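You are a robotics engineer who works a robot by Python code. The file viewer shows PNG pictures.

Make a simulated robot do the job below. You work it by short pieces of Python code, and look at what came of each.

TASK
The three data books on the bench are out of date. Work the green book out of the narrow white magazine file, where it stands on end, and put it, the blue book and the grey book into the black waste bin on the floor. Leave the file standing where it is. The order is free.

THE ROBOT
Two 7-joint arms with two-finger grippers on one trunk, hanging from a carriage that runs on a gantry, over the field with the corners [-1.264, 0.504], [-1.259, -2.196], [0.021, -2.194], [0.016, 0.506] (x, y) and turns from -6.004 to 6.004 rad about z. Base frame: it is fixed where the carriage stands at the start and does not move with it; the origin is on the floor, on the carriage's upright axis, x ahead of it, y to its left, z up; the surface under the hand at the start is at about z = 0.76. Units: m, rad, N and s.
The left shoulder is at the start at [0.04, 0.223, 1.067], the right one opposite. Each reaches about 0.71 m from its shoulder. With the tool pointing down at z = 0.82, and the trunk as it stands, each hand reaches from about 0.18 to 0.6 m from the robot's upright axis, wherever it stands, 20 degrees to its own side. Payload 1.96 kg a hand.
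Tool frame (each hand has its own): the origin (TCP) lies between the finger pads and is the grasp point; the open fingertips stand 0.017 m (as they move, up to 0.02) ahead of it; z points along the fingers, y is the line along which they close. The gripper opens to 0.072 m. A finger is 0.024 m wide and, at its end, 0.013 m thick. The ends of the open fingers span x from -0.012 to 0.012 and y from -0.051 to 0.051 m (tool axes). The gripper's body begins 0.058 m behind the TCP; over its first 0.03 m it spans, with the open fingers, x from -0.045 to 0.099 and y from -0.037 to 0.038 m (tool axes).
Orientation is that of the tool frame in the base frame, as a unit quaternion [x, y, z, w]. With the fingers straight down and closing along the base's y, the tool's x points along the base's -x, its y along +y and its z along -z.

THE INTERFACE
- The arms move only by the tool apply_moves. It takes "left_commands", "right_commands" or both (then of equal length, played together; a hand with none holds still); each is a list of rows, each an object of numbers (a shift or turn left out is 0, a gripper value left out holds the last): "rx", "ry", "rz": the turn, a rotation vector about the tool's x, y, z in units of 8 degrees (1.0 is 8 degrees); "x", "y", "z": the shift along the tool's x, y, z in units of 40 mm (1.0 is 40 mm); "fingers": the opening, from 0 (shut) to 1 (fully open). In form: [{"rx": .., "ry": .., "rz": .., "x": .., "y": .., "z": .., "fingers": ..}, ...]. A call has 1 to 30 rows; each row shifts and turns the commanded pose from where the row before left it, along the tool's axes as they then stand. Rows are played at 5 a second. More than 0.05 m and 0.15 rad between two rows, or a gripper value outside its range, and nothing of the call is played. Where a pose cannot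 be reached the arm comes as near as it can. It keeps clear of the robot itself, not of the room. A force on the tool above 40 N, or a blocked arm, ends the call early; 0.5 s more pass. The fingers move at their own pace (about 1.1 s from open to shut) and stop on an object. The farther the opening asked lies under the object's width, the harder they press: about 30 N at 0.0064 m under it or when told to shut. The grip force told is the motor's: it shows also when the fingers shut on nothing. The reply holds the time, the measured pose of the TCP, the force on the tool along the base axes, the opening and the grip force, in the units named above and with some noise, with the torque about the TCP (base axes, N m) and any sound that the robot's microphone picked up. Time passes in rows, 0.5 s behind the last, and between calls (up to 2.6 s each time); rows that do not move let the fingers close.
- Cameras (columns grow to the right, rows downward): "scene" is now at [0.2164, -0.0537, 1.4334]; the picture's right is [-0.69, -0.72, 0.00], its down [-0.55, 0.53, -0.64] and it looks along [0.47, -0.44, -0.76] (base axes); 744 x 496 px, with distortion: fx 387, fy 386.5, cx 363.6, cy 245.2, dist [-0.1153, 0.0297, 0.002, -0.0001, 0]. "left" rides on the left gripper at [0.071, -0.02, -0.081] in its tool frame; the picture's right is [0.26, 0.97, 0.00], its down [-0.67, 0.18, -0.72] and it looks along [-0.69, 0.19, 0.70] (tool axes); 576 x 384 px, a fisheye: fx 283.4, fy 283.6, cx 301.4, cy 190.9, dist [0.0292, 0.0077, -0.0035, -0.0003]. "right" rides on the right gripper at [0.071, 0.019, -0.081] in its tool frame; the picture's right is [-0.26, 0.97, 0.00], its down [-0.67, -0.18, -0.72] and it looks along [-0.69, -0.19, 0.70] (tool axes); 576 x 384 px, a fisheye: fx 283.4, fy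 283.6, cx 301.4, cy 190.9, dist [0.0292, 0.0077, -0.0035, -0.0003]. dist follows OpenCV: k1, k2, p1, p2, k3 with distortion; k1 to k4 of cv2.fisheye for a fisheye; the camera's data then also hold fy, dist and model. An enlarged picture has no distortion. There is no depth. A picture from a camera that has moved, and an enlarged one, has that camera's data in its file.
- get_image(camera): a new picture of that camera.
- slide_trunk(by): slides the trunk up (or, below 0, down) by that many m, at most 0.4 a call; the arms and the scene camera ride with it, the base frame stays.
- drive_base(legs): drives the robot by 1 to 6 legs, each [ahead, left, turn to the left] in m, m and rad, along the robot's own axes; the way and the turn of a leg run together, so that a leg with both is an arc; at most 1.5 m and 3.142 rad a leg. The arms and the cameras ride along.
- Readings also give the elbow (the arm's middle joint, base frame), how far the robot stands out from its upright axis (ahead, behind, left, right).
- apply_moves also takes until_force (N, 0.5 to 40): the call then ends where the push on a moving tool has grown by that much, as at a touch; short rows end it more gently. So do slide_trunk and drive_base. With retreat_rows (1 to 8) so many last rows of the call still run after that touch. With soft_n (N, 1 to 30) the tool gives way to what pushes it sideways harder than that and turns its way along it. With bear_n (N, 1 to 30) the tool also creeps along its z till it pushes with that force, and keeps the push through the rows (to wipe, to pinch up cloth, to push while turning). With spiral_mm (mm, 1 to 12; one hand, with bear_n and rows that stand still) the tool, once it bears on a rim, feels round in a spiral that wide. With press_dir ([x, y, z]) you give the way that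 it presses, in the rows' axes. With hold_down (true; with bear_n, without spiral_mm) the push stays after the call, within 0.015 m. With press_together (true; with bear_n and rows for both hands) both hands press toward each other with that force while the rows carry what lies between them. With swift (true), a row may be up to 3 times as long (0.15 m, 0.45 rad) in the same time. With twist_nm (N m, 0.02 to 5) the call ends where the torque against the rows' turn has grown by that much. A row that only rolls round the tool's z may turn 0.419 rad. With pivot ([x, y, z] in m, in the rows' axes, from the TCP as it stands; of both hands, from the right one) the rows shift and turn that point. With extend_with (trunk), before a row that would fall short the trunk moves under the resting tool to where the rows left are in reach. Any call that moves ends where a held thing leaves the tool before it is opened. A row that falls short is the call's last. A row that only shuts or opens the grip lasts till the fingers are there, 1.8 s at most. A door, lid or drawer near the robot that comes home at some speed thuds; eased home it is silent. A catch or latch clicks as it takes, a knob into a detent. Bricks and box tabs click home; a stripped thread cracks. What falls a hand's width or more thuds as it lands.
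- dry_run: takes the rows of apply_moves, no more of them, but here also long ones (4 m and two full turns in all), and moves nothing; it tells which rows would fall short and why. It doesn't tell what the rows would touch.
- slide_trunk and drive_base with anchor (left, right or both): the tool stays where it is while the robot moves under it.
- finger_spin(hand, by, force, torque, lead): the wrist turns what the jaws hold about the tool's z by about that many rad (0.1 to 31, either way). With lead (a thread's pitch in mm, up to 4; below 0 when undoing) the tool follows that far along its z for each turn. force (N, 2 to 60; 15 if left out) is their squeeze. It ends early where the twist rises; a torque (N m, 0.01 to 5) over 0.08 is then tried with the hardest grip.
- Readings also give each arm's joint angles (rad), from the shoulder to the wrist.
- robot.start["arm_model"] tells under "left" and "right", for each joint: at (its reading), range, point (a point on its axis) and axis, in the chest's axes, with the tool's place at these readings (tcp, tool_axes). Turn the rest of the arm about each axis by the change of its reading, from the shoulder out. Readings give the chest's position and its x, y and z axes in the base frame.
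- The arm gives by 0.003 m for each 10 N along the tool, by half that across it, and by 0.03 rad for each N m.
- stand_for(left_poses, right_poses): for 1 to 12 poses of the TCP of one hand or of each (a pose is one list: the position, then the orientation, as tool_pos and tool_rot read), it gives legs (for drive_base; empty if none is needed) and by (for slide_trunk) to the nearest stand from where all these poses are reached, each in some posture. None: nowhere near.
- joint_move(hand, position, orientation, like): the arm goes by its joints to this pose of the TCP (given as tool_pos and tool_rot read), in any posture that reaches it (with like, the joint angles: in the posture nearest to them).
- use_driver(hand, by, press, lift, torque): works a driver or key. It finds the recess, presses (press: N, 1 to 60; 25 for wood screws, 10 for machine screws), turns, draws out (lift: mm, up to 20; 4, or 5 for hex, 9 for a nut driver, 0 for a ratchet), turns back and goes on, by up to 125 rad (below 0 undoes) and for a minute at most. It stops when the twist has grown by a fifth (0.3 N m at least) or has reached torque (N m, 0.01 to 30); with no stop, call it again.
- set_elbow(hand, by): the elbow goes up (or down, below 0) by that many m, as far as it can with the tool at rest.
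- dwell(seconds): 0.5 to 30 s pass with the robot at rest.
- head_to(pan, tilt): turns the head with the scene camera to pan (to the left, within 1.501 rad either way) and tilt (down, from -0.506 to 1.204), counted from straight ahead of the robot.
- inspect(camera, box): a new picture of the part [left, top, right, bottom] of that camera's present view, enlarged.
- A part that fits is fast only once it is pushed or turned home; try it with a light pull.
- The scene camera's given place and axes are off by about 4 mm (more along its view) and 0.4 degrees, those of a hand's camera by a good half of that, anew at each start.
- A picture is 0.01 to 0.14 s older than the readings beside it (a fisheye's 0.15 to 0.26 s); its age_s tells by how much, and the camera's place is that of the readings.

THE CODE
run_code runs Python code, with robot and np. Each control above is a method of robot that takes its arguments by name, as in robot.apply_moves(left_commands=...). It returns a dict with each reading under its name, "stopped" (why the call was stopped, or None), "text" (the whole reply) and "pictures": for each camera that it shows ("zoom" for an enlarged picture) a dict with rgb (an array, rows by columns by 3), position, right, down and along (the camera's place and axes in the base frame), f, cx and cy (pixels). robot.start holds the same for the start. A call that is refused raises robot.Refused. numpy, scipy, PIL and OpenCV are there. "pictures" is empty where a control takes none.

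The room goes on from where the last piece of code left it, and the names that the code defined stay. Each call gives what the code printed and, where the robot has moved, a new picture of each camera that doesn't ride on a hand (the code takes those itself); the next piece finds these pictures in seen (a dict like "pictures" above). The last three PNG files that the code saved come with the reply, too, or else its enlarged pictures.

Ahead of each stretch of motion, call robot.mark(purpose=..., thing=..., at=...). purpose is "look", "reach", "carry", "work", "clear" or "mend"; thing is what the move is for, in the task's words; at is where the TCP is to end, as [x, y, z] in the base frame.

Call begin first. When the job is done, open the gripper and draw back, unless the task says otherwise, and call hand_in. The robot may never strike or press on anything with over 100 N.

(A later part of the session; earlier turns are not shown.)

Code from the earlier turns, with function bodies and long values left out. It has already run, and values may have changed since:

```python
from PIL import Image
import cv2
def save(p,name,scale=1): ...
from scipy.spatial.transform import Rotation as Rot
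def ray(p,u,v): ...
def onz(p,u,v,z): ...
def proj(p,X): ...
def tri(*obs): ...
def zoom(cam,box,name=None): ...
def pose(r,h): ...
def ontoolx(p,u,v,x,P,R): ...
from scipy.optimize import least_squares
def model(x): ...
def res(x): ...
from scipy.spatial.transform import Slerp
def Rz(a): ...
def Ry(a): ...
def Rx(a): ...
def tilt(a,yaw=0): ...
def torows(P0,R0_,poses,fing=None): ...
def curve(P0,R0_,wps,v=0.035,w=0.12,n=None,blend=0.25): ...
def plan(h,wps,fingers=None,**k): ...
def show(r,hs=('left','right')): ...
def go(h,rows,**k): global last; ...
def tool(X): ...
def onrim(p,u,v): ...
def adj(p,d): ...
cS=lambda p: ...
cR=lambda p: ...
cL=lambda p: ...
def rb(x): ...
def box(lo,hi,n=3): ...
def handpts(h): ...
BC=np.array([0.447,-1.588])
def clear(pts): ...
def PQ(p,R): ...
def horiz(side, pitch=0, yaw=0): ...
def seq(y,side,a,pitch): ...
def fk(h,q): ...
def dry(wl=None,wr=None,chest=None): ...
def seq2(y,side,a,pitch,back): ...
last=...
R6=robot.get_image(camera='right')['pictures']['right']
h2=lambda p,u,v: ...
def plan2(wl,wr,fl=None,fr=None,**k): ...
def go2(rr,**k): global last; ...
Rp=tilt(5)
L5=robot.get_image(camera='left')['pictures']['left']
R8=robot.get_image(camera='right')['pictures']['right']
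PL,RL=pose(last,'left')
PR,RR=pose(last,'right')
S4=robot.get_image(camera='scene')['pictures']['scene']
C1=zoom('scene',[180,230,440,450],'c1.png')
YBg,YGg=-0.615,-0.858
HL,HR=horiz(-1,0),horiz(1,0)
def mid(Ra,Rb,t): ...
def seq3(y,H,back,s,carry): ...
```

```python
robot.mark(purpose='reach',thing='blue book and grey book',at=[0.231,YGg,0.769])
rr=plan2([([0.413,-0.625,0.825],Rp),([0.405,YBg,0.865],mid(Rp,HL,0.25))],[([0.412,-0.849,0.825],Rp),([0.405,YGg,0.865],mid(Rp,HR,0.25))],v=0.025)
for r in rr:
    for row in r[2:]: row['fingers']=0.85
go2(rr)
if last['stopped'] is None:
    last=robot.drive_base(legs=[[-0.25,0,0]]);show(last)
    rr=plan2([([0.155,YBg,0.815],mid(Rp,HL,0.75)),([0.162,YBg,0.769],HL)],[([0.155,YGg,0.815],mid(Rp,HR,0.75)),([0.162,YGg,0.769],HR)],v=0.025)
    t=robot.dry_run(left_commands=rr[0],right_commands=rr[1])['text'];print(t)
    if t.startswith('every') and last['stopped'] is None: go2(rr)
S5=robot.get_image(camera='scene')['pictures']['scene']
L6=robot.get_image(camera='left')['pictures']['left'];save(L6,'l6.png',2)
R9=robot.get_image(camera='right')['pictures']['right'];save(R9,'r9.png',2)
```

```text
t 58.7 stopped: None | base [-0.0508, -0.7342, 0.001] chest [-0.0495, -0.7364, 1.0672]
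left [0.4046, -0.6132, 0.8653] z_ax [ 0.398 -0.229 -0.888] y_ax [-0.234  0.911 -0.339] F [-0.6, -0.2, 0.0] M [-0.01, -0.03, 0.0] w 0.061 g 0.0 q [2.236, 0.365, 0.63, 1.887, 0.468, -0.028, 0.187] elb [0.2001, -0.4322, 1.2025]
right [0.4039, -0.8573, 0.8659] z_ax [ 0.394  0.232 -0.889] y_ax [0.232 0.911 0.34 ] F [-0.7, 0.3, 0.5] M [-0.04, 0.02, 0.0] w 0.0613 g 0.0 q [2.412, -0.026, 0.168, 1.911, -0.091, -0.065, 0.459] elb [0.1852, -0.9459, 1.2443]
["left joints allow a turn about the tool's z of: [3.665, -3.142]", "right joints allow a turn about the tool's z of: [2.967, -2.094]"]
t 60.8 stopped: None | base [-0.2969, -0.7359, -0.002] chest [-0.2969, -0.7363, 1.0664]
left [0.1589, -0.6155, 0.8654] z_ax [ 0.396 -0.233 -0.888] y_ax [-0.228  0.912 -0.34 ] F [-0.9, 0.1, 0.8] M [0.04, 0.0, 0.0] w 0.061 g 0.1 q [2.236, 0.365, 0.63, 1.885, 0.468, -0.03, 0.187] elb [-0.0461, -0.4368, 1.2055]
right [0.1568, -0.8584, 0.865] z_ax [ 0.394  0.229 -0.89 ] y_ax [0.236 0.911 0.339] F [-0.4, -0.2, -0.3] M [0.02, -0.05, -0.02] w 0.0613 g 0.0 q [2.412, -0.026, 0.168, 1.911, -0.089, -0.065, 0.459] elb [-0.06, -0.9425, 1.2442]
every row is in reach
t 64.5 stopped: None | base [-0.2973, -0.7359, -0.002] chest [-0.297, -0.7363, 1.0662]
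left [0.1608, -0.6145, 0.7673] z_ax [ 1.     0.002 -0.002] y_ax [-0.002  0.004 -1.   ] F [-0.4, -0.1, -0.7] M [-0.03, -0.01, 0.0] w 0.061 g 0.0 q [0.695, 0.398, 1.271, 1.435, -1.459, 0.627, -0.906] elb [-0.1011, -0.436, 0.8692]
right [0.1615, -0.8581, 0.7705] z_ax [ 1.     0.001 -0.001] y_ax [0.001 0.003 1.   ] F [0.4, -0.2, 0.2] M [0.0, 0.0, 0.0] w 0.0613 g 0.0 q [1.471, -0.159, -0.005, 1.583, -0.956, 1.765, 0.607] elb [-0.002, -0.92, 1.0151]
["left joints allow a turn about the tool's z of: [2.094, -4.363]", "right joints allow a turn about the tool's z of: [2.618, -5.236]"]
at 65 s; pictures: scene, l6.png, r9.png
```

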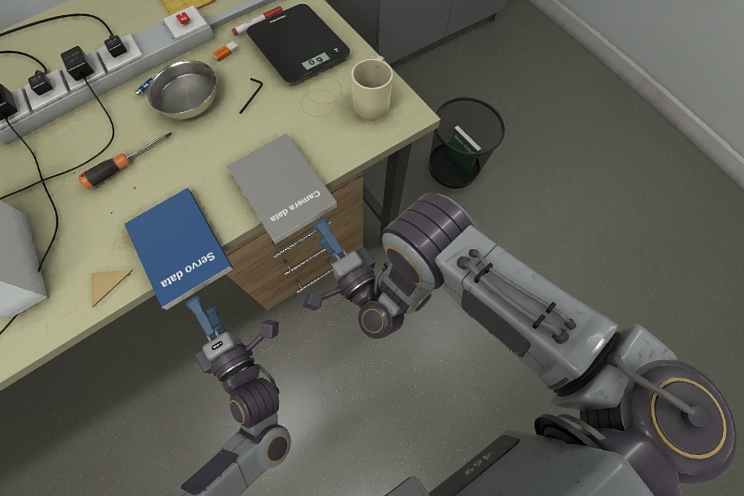

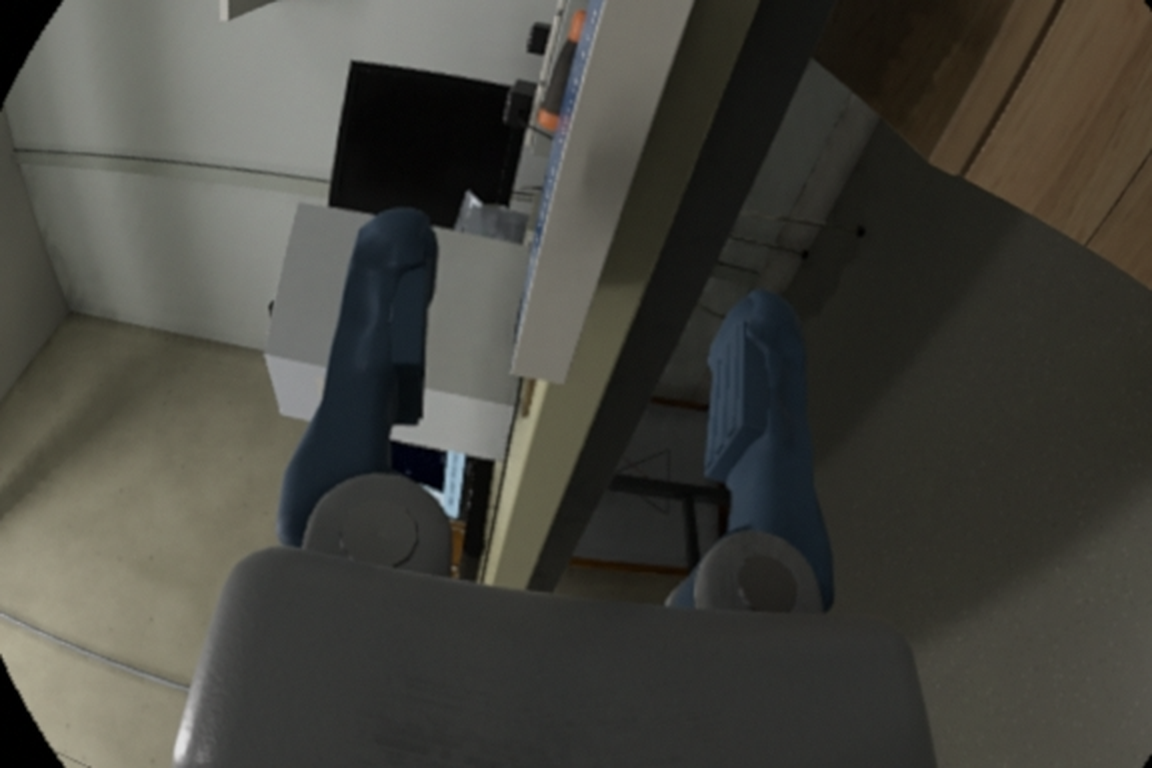

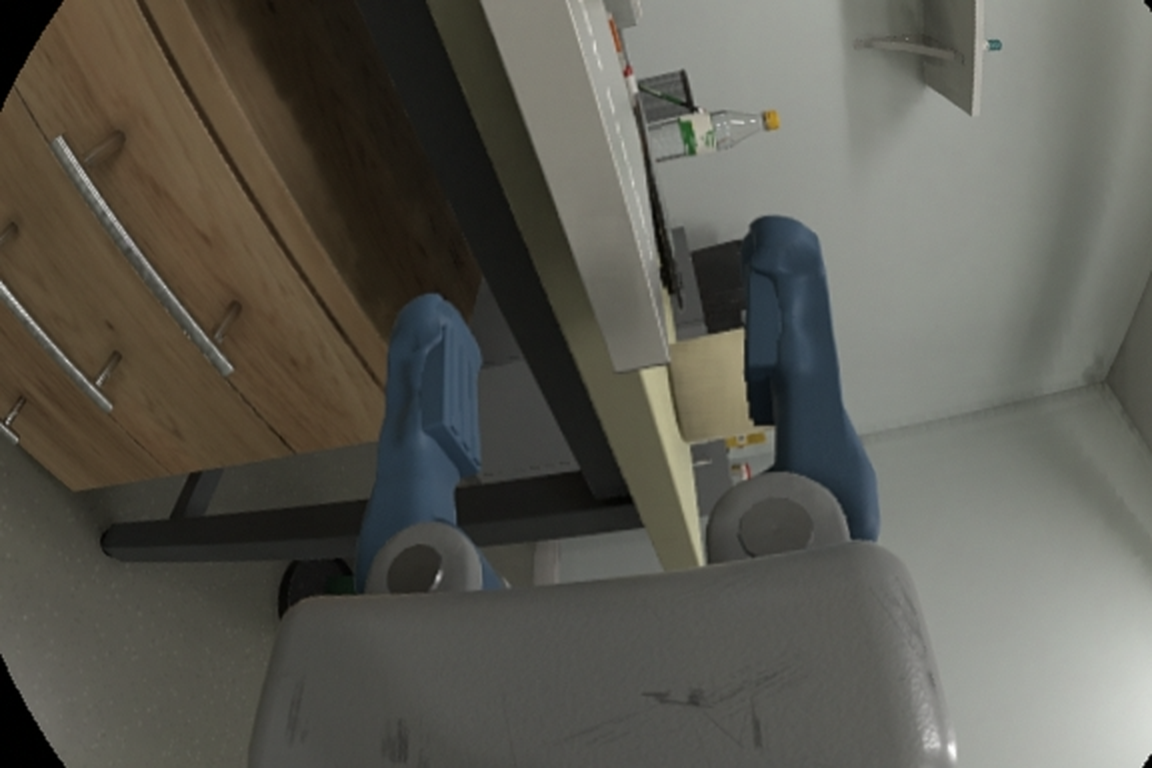

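```python
def onplane(p,u,v,k,val):
    o,d=ray(p,u,v);return o+d*(val-o[k])/d[k]
print('blue corner',onplane(*h2(cL(L6),511,374),1,-0.5565),onplane(*h2(cL(L6),564,383),1,-0.5565))
print('grey corner',onplane(*h2(cR(R9),668,363),1,-0.913),onplane(*h2(cR(R9),616,372),1,-0.913))
PL,RL=pose(last,'left');PR,RR=pose(last,'right')
print('pivots L',ontoolx(*h2(cL(L6),380,537),0.011,PL,RL),ontoolx(*h2(cL(L6),765,583),0.011,PL,RL))
print('pivots R',ontoolx(*h2(cR(R9),414,571),0.011,PR,RR),ontoolx(*h2(cR(R9),776,527),0.011,PR,RR))
print('blue',[onz(cS(S5),u,v,0.777) for u,v in [(163,305),(230,266)]],'grey',[onz(cS(S5),u,v,0.777) for u,v in [(275,242),(336,203)]])
print('mug top',tri(h2(cR(R6),305,142),(cS(S5),372,74)))
GL,GR=np.array([0.232,YBg,0.769]),np.array([0.232,YGg,0.769])
wl=[(GL,HL),([0.225,YBg,0.85],HL),([0.18,YBg,0.98],Rz(-0.3)*horiz(-1,45)),([0.063,-0.66,1.09],tilt(0))]
wr=[(GR,HR),([0.225,YGg,0.85],HR),([0.18,YGg,0.98],Rz(0.3)*horiz(1,45)),([0.123,-0.905,1.09],tilt(0))]
print(dry(wl,wr))
```

```text
blue corner [ 0.2008 -0.5565  0.7783] [ 0.2011 -0.5565  0.7616]
grey corner [ 0.208  -0.913   0.7747] [ 0.2083 -0.913   0.7578]
pivots L [ 0.011  -0.0259 -0.0537] [ 0.011   0.0196 -0.0536]
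pivots R [ 0.011  -0.0252 -0.0508] [ 0.011   0.0208 -0.0506]
blue [array([ 0.2173, -0.5586,  0.777 ]), array([ 0.2136, -0.69  ,  0.777 ])] grey [array([ 0.2078, -0.7784,  0.777 ]), array([ 0.2116, -0.9098,  0.777 ])]
mug top (array([ 0.3697, -1.099 ,  0.8572]), [0.0002, 0.0002])
every row is in reach
at 65 s; pictures: scene
```

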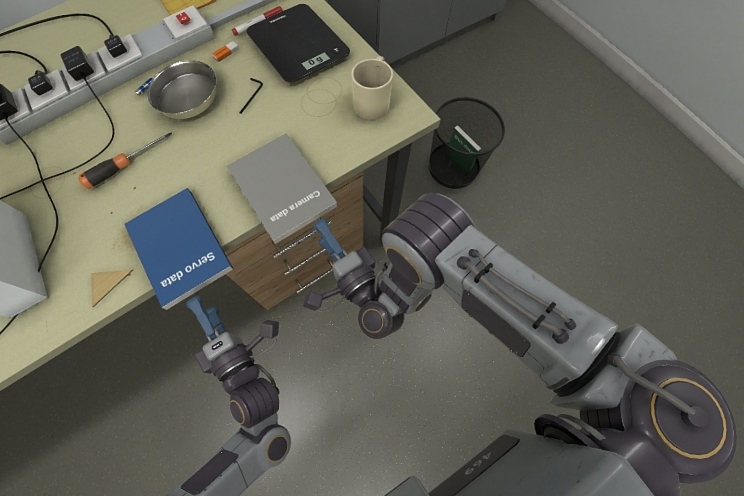

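```python
rr=plan2([([0.231,YBg,0.768],HL)],[([0.231,YGg,0.769],HR)],v=0.014)
for r in rr: r+= [dict(fingers=0.0),dict()]
go2(rr)
L7=robot.get_image(camera='left')['pictures']['left'];save(L7,'l7.png',1.5)
R10=robot.get_image(camera='right')['pictures']['right'];save(R10,'r10.png',1.5)
wl=[([0.228,YBg,0.83],HL),([0.18,YBg,0.98],Rz(-0.3)*horiz(-1,45)),([0.063,-0.66,1.09],tilt(0))]
wr=[([0.228,YGg,0.83],HR),([0.18,YGg,0.98],Rz(0.3)*horiz(1,45)),([0.123,-0.905,1.09],tilt(0))]
rr=plan2(wl,wr,v=0.025,w=0.11);print(len(rr[0]))
print(robot.dry_run(left_commands=rr[0],right_commands=rr[1])['text'])
```

```text
t 67.8 stopped: None | base [-0.2973, -0.7359, -0.002] chest [-0.2968, -0.7364, 1.0666]
left [0.2321, -0.6131, 0.7699] z_ax [1.    0.    0.004] y_ax [ 0.004 -0.008 -1.   ] F [-0.3, 0.2, 0.2] M [0.04, -0.04, 0.03] w 0.0179 g 29.9 q [0.731, 0.339, 1.459, 1.183, -1.129, 0.559, -0.668] elb [-0.0896, -0.4521, 0.8764]
right [0.2326, -0.8596, 0.768] z_ax [ 1.    -0.001  0.013] y_ax [-0.013 -0.005  1.   ] F [-2.6, 0.1, 9.5] M [-0.01, -0.13, 0.03] w 0.018 g 30.0 q [1.381, 0.065, 0.295, 1.278, -0.798, 1.405, 0.506] elb [-0.0055, -0.9654, 0.9942]
["left joints allow a turn about the tool's z of: [5.585, -4.363]", "right joints allow a turn about the tool's z of: [4.363, -5.585]"]
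26
every row is in reach
at 68 s; pictures: scene, l7.png, r10.png
```

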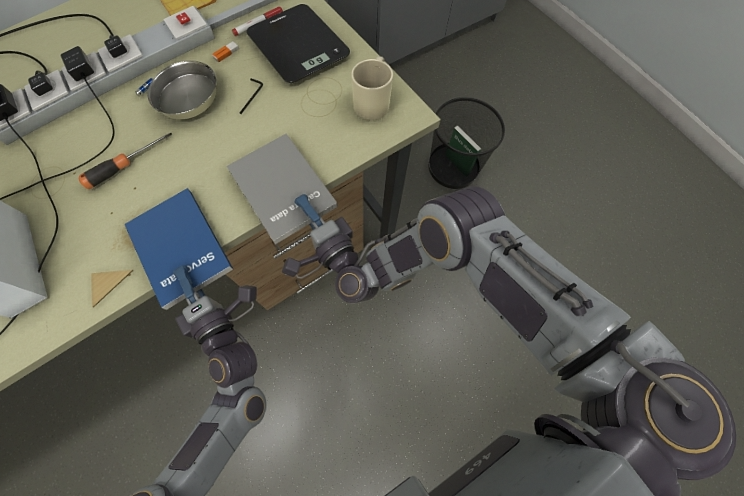

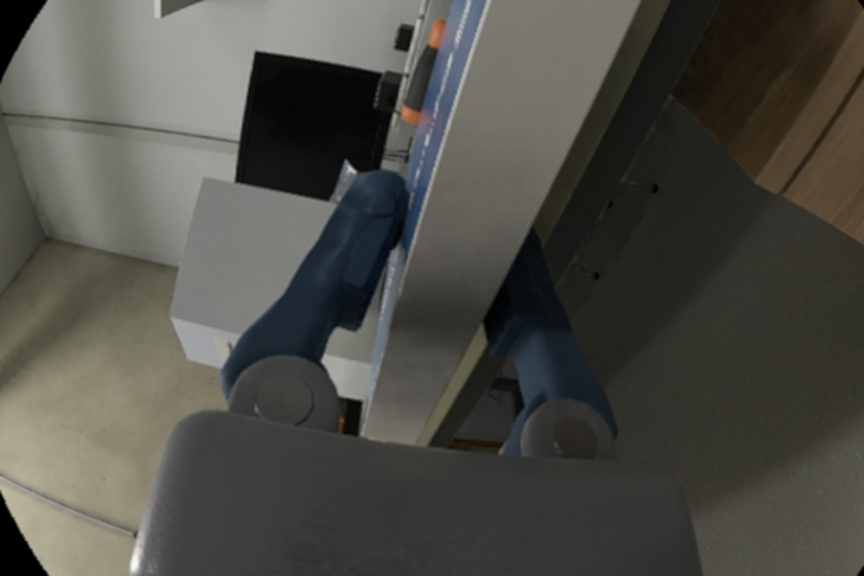

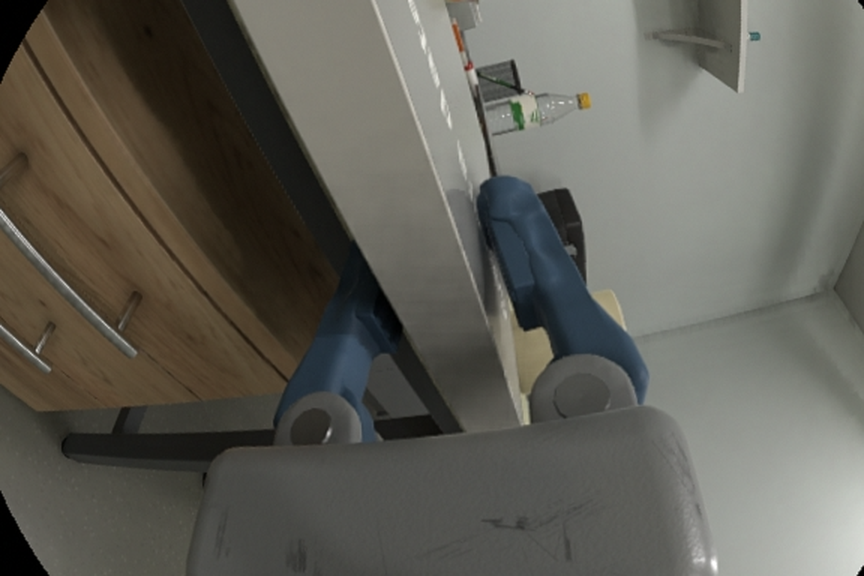

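```python
from scipy.spatial.distance import cdist
bkL=box([-0.056,-0.009,-0.023],[0.079,0.009,0.168],9);bkR=box([-0.053,-0.009,-0.024],[0.082,0.009,0.167],9)
def check(wl,wr,**k):
    n=len(plan2(wl,wr,**k)[0])
    cl=curve(*pose(last,'left'),wl,n=n,**k);cr=curve(*pose(last,'right'),wr,n=n,**k)
    for (p,r),(q,s) in zip(cl,cr):
        A=p+r.apply(np.vstack([bkL,handpts('left')]));B=q+s.apply(np.vstack([bkR,handpts('right')]))
        print(p,round(cdist(A,B).min(),3),round((p+r.apply(bkL))[:,2].min(),3),'x_z',r.apply([1,0,0])[2].round(2))
wl=[([0.228,YBg,0.83],HL),([0.18,YBg+0.01,0.96],Rz(-0.15)*horiz(-1,55)),([0.063,-0.66,1.09],tilt(0))]
wr=[([0.228,YGg,0.83],HR),([0.18,YGg-0.03,0.96],Rz(0.15)*horiz(1,55)),([0.123,-0.925,1.09],tilt(0))]
check(wl,wr,v=0.025,w=0.11)
rr=plan2(wl,wr,v=0.025,w=0.11);print(len(rr[0]))
print(robot.dry_run(left_commands=rr[0],right_commands=rr[1])['text'])
```

```text
[ 0.2316 -0.6134  0.7779] 0.047 0.768 x_z 0.01
[ 0.2305 -0.6139  0.794 ] 0.046 0.785 x_z 0.0
[ 0.2283 -0.6144  0.8166] 0.046 0.805 x_z 0.0
[ 0.2248 -0.6142  0.8357] 0.049 0.815 x_z -0.0
[ 0.2201 -0.6134  0.8514] 0.054 0.815 x_z -0.01
[ 0.2149 -0.6123  0.8656] 0.061 0.812 x_z -0.01
[ 0.2096 -0.6112  0.8798] 0.067 0.81 x_z -0.02
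[ 0.2044 -0.6101  0.894 ] 0.073 0.808 x_z -0.02
[ 0.1991 -0.609   0.9083] 0.079 0.808 x_z -0.02
[ 0.1939 -0.6079  0.9225] 0.085 0.808 x_z -0.02
[ 0.1886 -0.6068  0.9367] 0.088 0.81 x_z -0.01
[ 0.1831 -0.6062  0.9504] 0.089 0.814 x_z -0.01
[ 0.1765 -0.6073  0.9623] 0.087 0.818 x_z -0.02
[ 0.1689 -0.6102  0.9723] 0.083 0.822 x_z -0.04
[ 0.1608 -0.614   0.9814] 0.08 0.827 x_z -0.06
[ 0.1526 -0.6179  0.9904] 0.08 0.831 x_z -0.08
[ 0.1445 -0.6217  0.9995] 0.083 0.836 x_z -0.1
[ 0.1363 -0.6255  1.0085] 0.089 0.842 x_z -0.11
[ 0.1282 -0.6294  1.0176] 0.098 0.849 x_z -0.11
[ 0.12   -0.6332  1.0266] 0.109 0.855 x_z -0.11
[ 0.1119 -0.637   1.0357] 0.124 0.863 x_z -0.11
[ 0.1037 -0.6409  1.0447] 0.141 0.871 x_z -0.1
[ 0.0956 -0.6447  1.0538] 0.156 0.88 x_z -0.09
[ 0.0874 -0.6485  1.0628] 0.166 0.89 x_z -0.07
[ 0.0793 -0.6523  1.0719] 0.176 0.9 x_z -0.05
[ 0.0711 -0.6562  1.0809] 0.186 0.911 x_z -0.03
[ 0.0657 -0.6587  1.087 ] 0.188 0.918 x_z -0.01
[ 0.063 -0.66   1.09 ] 0.188 0.922 x_z -0.0
28
every row is in reach
at 68 s; pictures: scene
```

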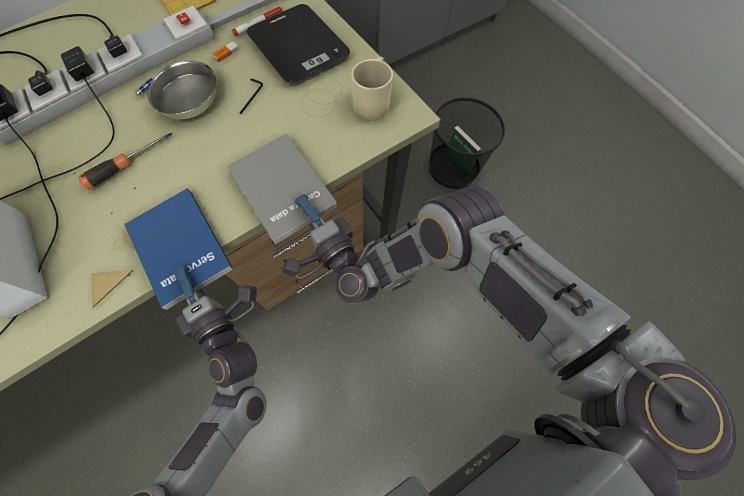

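```python
robot.mark(purpose='carry',thing='blue book and grey book',at=[0.45,-1.57,0.19])
go2(rr)
L8=robot.get_image(camera='left')['pictures']['left'];save(L8,'l8.png',1.5)
R11=robot.get_image(camera='right')['pictures']['right'];save(R11,'r11.png',1.5)
```

```text
t 76.3 stopped: None | base [-0.2973, -0.7359, -0.002] chest [-0.2973, -0.7363, 1.0662]
left [0.0619, -0.6643, 1.0908] z_ax [-0.002  0.008 -1.   ] y_ax [0.002 1.    0.008] F [0.1, -0.7, -4.1] M [-0.02, -0.01, -0.02] w 0.0179 g 30.3 q [2.693, 0.038, 0.93, 1.48, 1.203, -1.161, -0.3] elb [-0.1305, -0.5243, 1.2972]
right [0.1259, -0.9232, 1.0909] z_ax [-0.006 -0.006 -1.   ] y_ax [ 0.002  1.    -0.006] F [-0.2, 0.9, -2.3] M [0.0, -0.03, 0.0] w 0.018 g 29.8 q [2.635, 0.066, 0.504, 1.271, 1.196, -1.26, -0.75] elb [-0.1112, -0.9654, 1.2851]
["left joints allow a turn about the tool's z of: [3.84, -3.316]", "right joints allow a turn about the tool's z of: [3.84, -4.014]"]
at 76 s; pictures: scene, l8.png, r11.png
```

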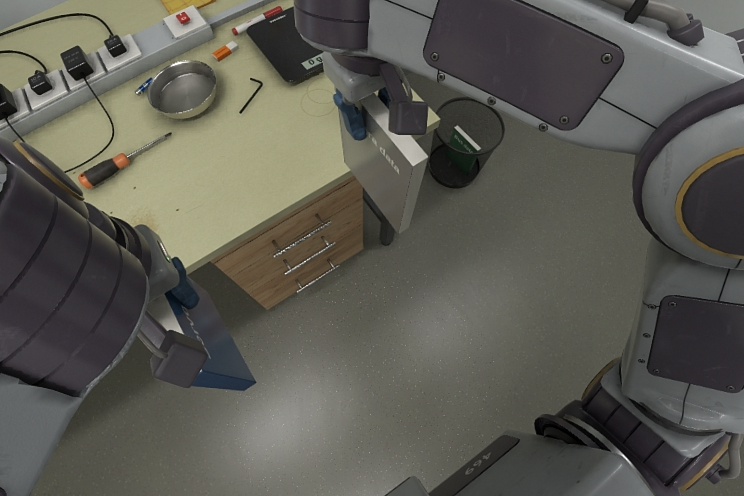

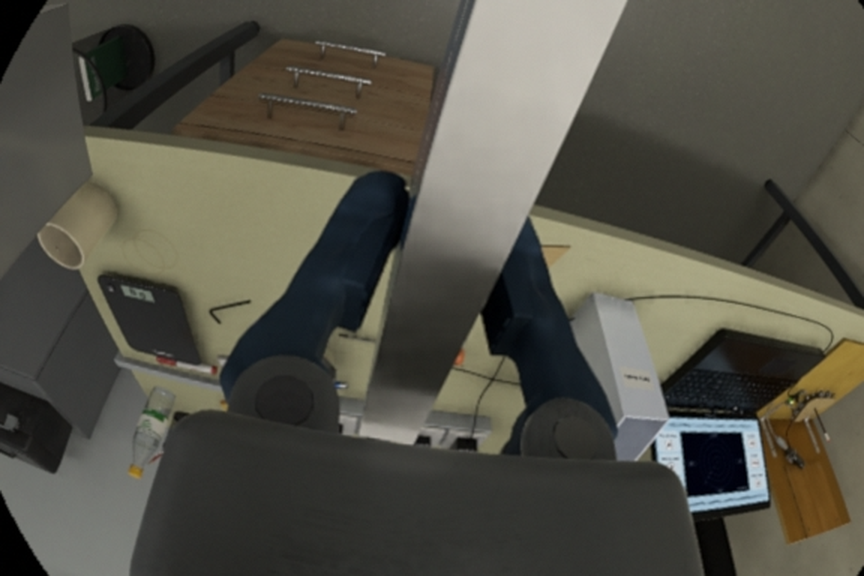

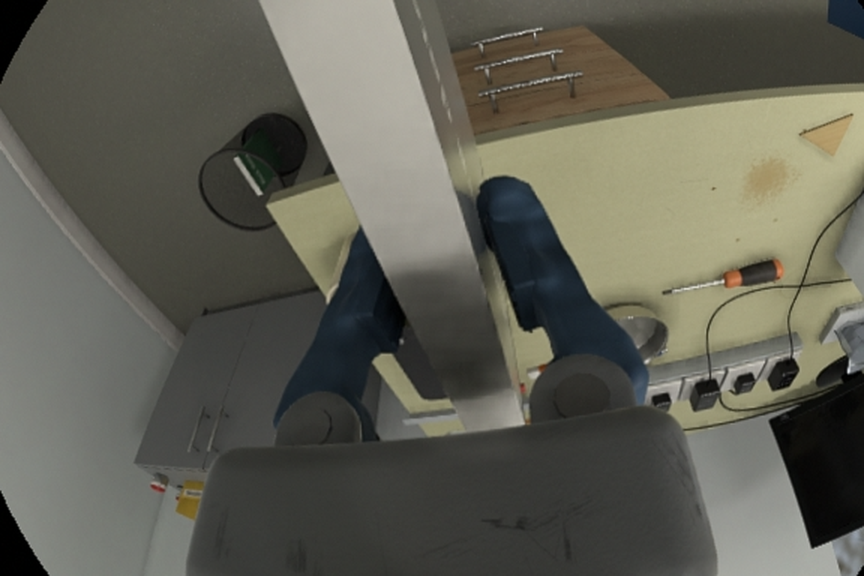

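```python
def dryat(wl,wr,base,hd,zc):
    c=np.array(last['chest position']);h0=last['robot x, y, heading'][2];Q=Rz(h0-hd);b=np.r_[base,zc]
    f=lambda w:None if w is None else [(c+Q.apply(np.array(p)-b),Q*r) for p,r in w]
    return dry(f(wl),f(wr))
HPL,HPR=handpts('left'),handpts('right')
for dy,z,bk,HP_,n in ((0.026,0.18,bkR,HPR,'grey'),(0.055,0.222,bkL,HPL,'blue')):
    for a in (-4,-2,0,2):
        print(n,a,[(x,float(round(clear(np.array([x,BC[1]+dy,z])+tilt(a).apply(bk)),3)),float(round(clear(np.array([x,BC[1]+dy,z])+tilt(a).apply(HP_)),3))) for x in (0.455,0.46,0.465,0.47,0.475)])
for base,hd in (([0.01,-1.56],0.4),([0.01,-1.52],0.3)):
    print(dryat(None,[([0.467,BC[1]+0.026,0.50],tilt(-1)),([0.467,BC[1]+0.026,0.17],tilt(-1))],base,hd,0.686))
    print(dryat([([0.465,BC[1]+0.055,0.50],tilt(0)),([0.465,BC[1]+0.055,0.2],tilt(0))],None,base,-0.35,0.686))
    print(np.r_[base,0.686]+Rz(hd).apply(fk('left',last['left_joint angles'])[0]))
```

```text
grey -4 [(0.455, 0.011, 0.021), (0.46, 0.016, 0.025), (0.465, 0.02, 0.029), (0.47, 0.025, 0.03), (0.475, 0.025, 0.026)]
grey -2 [(0.455, 0.016, 0.018), (0.46, 0.021, 0.022), (0.465, 0.025, 0.026), (0.47, 0.024, 0.03), (0.475, 0.02, 0.028)]
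grey 0 [(0.455, 0.021, 0.016), (0.46, 0.026, 0.02), (0.465, 0.024, 0.023), (0.47, 0.019, 0.027), (0.475, 0.015, 0.029)]
grey 2 [(0.455, 0.026, 0.013), (0.46, 0.023, 0.017), (0.465, 0.019, 0.021), (0.47, 0.014, 0.025), (0.475, 0.01, 0.028)]
blue -4 [(0.455, 0.002, 0.023), (0.46, 0.006, 0.021), (0.465, 0.01, 0.019), (0.47, 0.013, 0.015), (0.475, 0.009, 0.012)]
blue -2 [(0.455, 0.006, 0.024), (0.46, 0.01, 0.022), (0.465, 0.012, 0.02), (0.47, 0.009, 0.017), (0.475, 0.005, 0.013)]
blue 0 [(0.455, 0.01, 0.024), (0.46, 0.012, 0.023), (0.465, 0.008, 0.021), (0.47, 0.004, 0.018), (0.475, 0.0, 0.015)]
blue 2 [(0.455, 0.011, 0.025), (0.46, 0.008, 0.023), (0.465, 0.004, 0.021), (0.47, -0.0, 0.019), (0.475, -0.004, 0.016)]
every row is in reach
every row is in reach
[[-0.0146 -1.399   0.686 ]
 [-0.0399 -1.3393  0.686 ]
 [-0.0099 -1.3234  0.7564]
 [ 0.0831 -1.3008  0.9142]
 [ 0.2654 -1.3962  0.9092]
 [ 0.3141 -1.3552  0.8817]
 [ 0.3139 -1.3548  0.8267]
 [ 0.3135 -1.3541  0.7087]]
every row is in reach
every row is in reach
[[ 0.0016 -1.3573  0.686 ]
 [-0.0176 -1.2954  0.686 ]
 [ 0.0139 -1.2826  0.7564]
 [ 0.1086 -1.2694  0.9142]
 [ 0.2805 -1.3825  0.9092]
 [ 0.3331 -1.3466  0.8817]
 [ 0.3329 -1.3462  0.8267]
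 [ 0.3325 -1.3454  0.7087]]
at 76 s; pictures: scene
```

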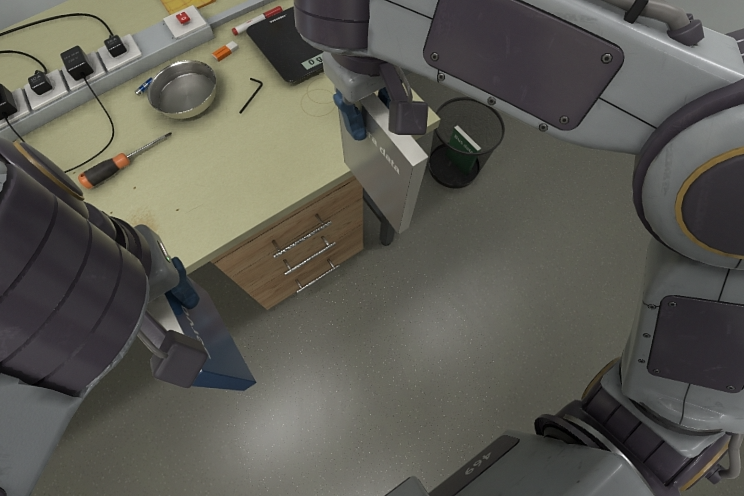

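```python
def legto(x,y,h):
    bx,by,hd=last['robot x, y, heading'];d=Rz(-hd).apply([x-bx,y-by,0])[:2];t=h-hd
    V=np.eye(2) if abs(t)<1e-4 else np.array([[np.sin(t),-(1-np.cos(t))],[1-np.cos(t),np.sin(t)]])/t
    a=np.linalg.solve(V,d);return [float(a[0]),float(a[1]),float(t)]
robot.mark(purpose='carry',thing='grey book',at=[0.464,-1.562,0.18])
last=robot.drive_base(legs=[legto(0.005,-1.53,0.3)]);show(last)
ok=last['stopped'] is None and last['left_tool_pos'][1]<-1.32 and last['robot x, y, heading'][0]>-0.03
if ok:
    last=robot.slide_trunk(by=-0.38);show(last,())
    rows=plan('right',[([0.464,BC[1]+0.026,0.50],tilt(-1))],v=0.03)
    t=dry(None,[([0.464,BC[1]+0.026,0.50],tilt(-1)),([0.464,BC[1]+0.026,0.175],tilt(-1))]);print(t)
    if last['stopped'] is None and t.startswith('every'): go('right',rows)
S6=robot.get_image(camera='scene')['pictures']['scene'];save(S6,'s6.png',2)
L9=robot.get_image(camera='left')['pictures']['left'];save(L9,'l9.png',2)
R12=robot.get_image(camera='right')['pictures']['right'];save(R12,'r12.png',2)
```

```text
t 81.0 stopped: None | base [0.0021, -1.53, 0.285] chest [0.0013, -1.5314, 1.0672]
left [0.3269, -1.3613, 1.0901] z_ax [-0.001  0.006 -1.   ] y_ax [-0.277  0.961  0.006] F [-0.8, 0.0, -3.5] M [0.01, -0.04, 0.02] w 0.0179 g 29.7 q [2.693, 0.038, 0.93, 1.48, 1.203, -1.159, -0.3] elb [0.1025, -1.2841, 1.2957]
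right [0.4606, -1.5925, 1.0906] z_ax [-0.007 -0.005 -1.   ] y_ax [-0.275  0.961 -0.003] F [-0.2, -0.5, -3.3] M [0.04, -0.09, -0.01] w 0.018 g 29.7 q [2.634, 0.066, 0.504, 1.269, 1.196, -1.258, -0.749] elb [0.2444, -1.6975, 1.2846]
t 86.1 stopped: None | base [0.0022, -1.5303, 0.285] chest [0.0004, -1.532, 0.6864]
every row is in reach
t 88.6 stopped: None | base [0.0022, -1.5303, 0.285] chest [0.0005, -1.5321, 0.6864]
right [0.4622, -1.5616, 0.4978] z_ax [-0.014 -0.    -1.   ] y_ax [-0.006  1.     0.   ] F [0.4, 0.3, -2.7] M [0.01, -0.05, 0.0] w 0.018 g 29.9 q [2.142, 0.284, 0.808, 1.55, 1.0, -0.571, -0.079] elb [0.3342, -1.7219, 0.806]
["right joints allow a turn about the tool's z of: [3.142, -3.665]"]
at 89 s; pictures: scene, s6.png, l9.png, r12.png
```

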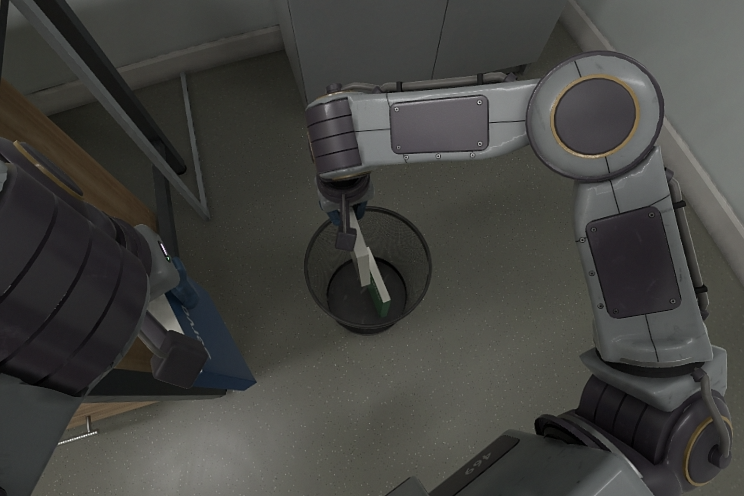

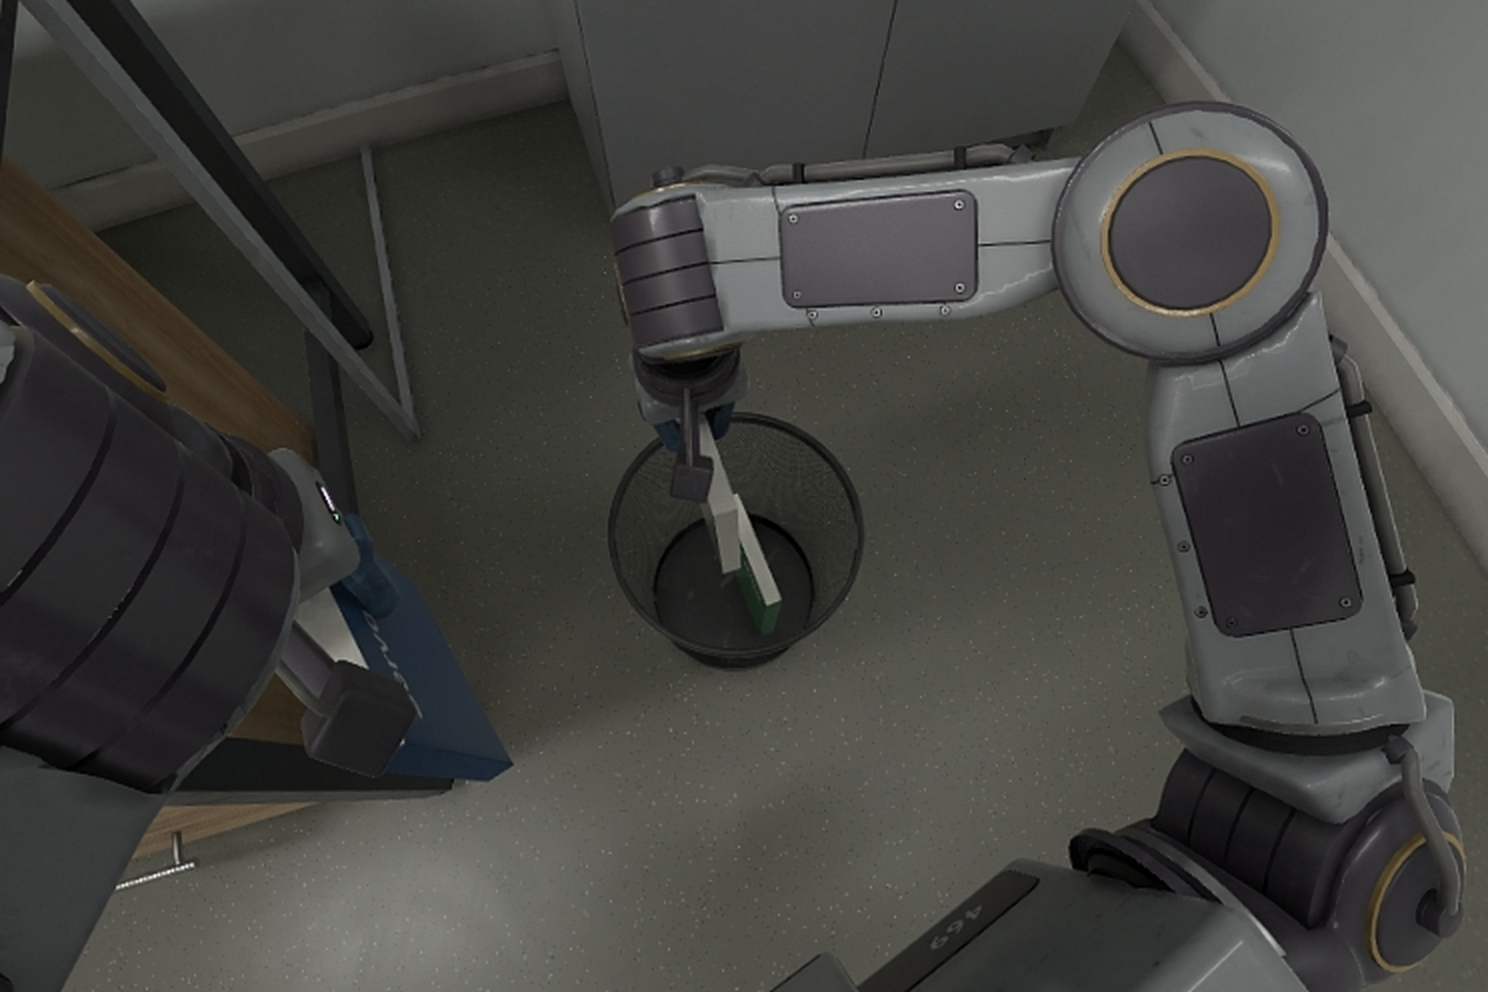

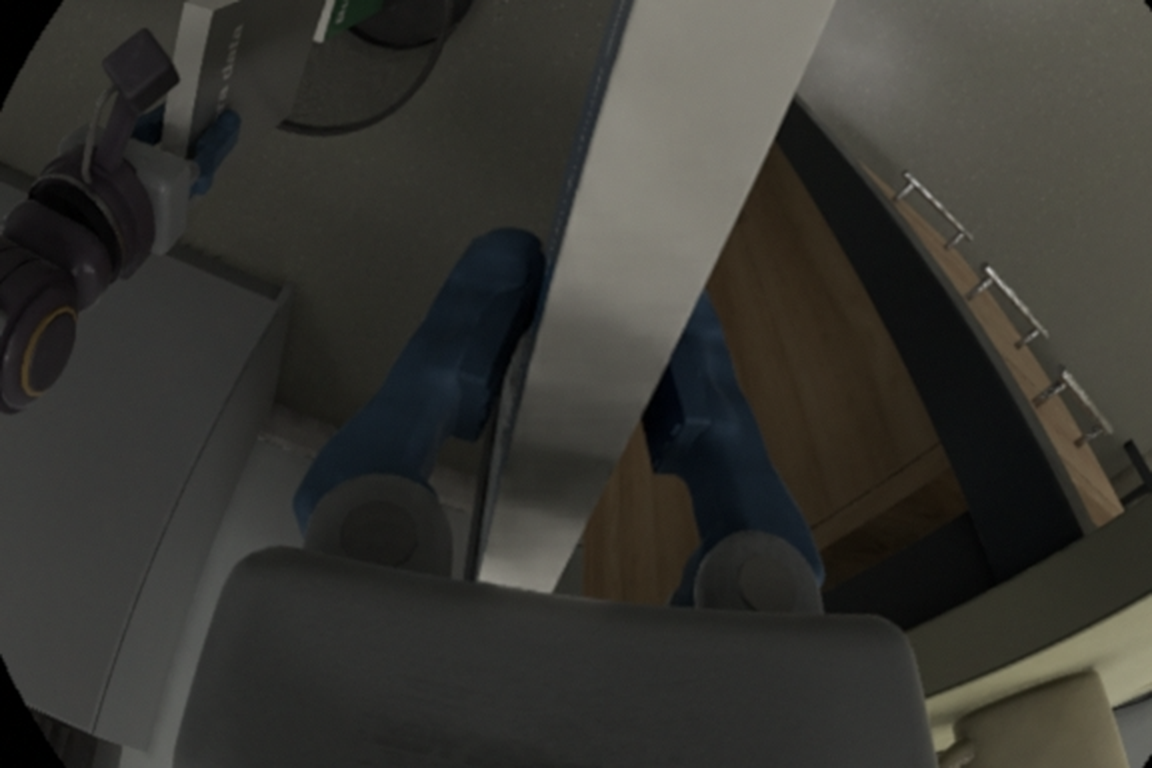

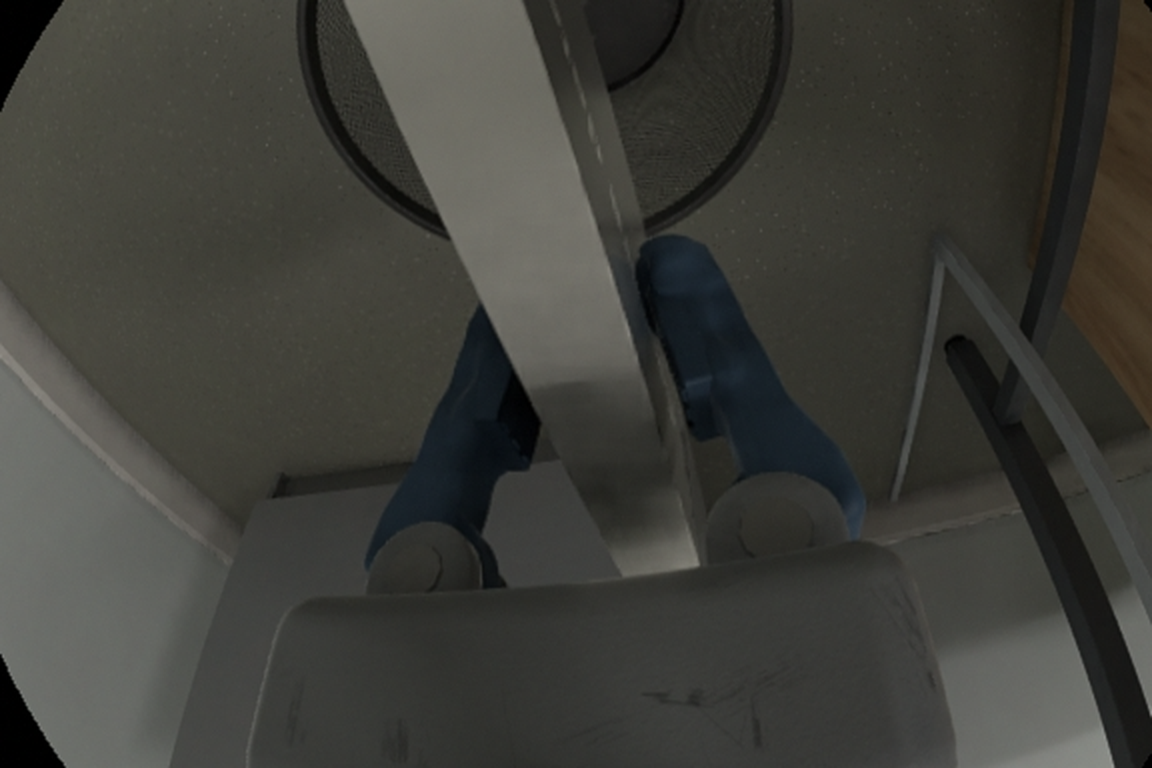

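```python
D1=zoom('scene',[295,195,440,340])
P,R=pose(last,'right')
im=D1['rgb'].copy()
for X in P+R.apply(box([-0.053,-0.009,-0.024],[0.082,0.009,0.167],2)):
    u,v=proj(cS(D1),X);cv2.circle(im,(int(round(u)),int(round(v))),1,(255,0,0),-1)
for a in np.linspace(0,6.28,24):
    for r_,z in ((0.127,0.278),(0.102,0.005)):
        u,v=proj(cS(D1),[BC[0]+r_*np.cos(a),BC[1]+r_*np.sin(a),z]);cv2.circle(im,(int(round(u)),int(round(v))),1,(0,255,255),-1)
Image.fromarray(im).resize((1488,1000),Image.LANCZOS).save('ov.png')
print('green',[onz(*h2(cS(S6),u,v),0.197) for u,v in [(766,604),(781,599),(738,493)]])
pts=np.array([onz(*h2(cR(R12),u,v),0.278)[:2] for u,v in [(305,20),(335,140),(435,225),(660,222),(750,140),(785,20)]])
print(least_squares(lambda x:np.linalg.norm(pts-x[:2],axis=1)-0.127,BC).x)
```

```text
green [array([ 0.3767, -1.6013,  0.197 ]), array([ 0.3768, -1.6187,  0.197 ]), array([ 0.51  , -1.6131,  0.197 ])]
[ 0.4428 -1.5953]
at 89 s; pictures: ov.png
```

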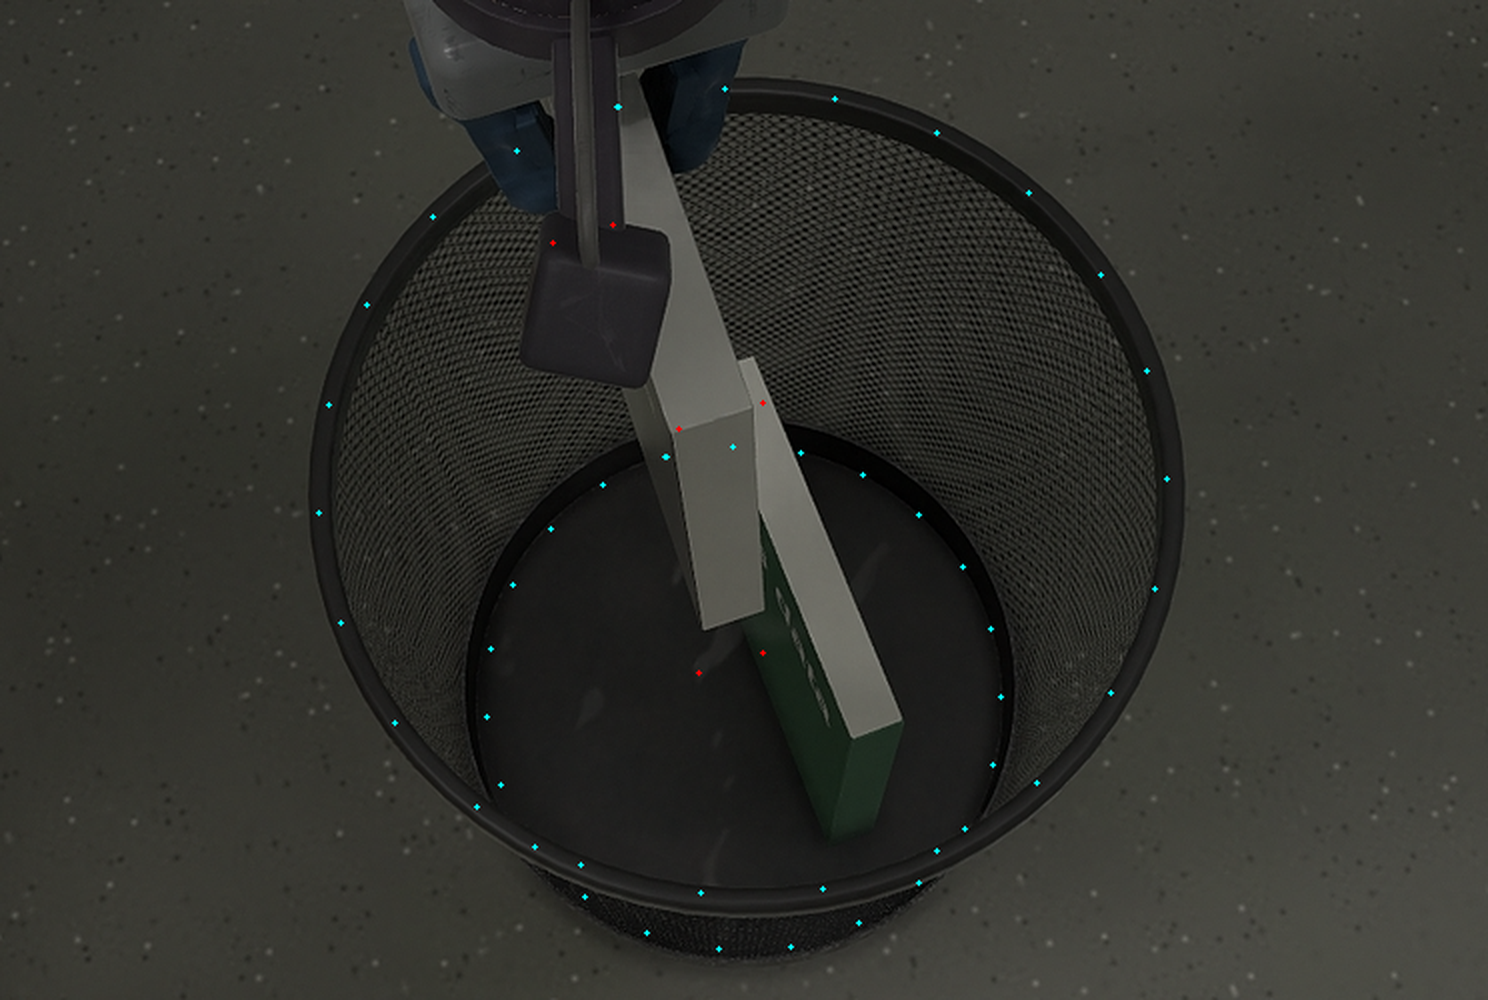

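```python
Rt=tilt(-3.5,0.02);T=np.array([0.457,-1.565,0.182])
t=dry(None,[(T+[0,0,0.2],Rt),(T,Rt)]);print(t)
if t.startswith('every'):
    go('right',plan('right',[(T+[0,0,0.2],Rt),(T+[0,0,0.045],Rt)],v=0.028))
    if last['stopped'] is None: go('right',plan('right',[(T,Rt)],v=0.005),until_force=2.0)
D2=zoom('scene',[295,195,440,340],'d2.png')
R13=robot.get_image(camera='right')['pictures']['right'];save(R13,'r13.png',1.5)
```

```text
every row is in reach
t 91.6 stopped: None | base [0.0022, -1.5303, 0.285] chest [0.0004, -1.5321, 0.6866]
right [0.4586, -1.5649, 0.2286] z_ax [-0.064 -0.    -0.998] y_ax [-0.012  1.     0.   ] F [-0.1, 0.3, -2.4] M [-0.01, -0.01, 0.02] w 0.018 g 30.0 q [1.358, 0.056, 0.6, 0.873, 0.634, -0.433, -0.185] elb [0.341, -1.6629, 0.6108]
["right joints allow a turn about the tool's z of: [4.538, -5.236]"]
t 94.5 stopped: None | base [0.0022, -1.5303, 0.285] chest [0.0005, -1.5322, 0.6866]
right [0.4574, -1.5664, 0.1808] z_ax [-0.064 -0.003 -0.998] y_ax [-0.02   1.    -0.001] F [0.2, -0.1, -3.1] M [0.0, -0.06, 0.03] w 0.018 g 30.1 q [1.129, -0.065, 0.471, 0.499, 0.536, -0.578, -0.178] elb [0.3095, -1.6408, 0.5547]
["right joints allow a turn about the tool's z of: [3.316, -4.189]"]
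at 94 s; pictures: scene, d2.png, r13.png
```

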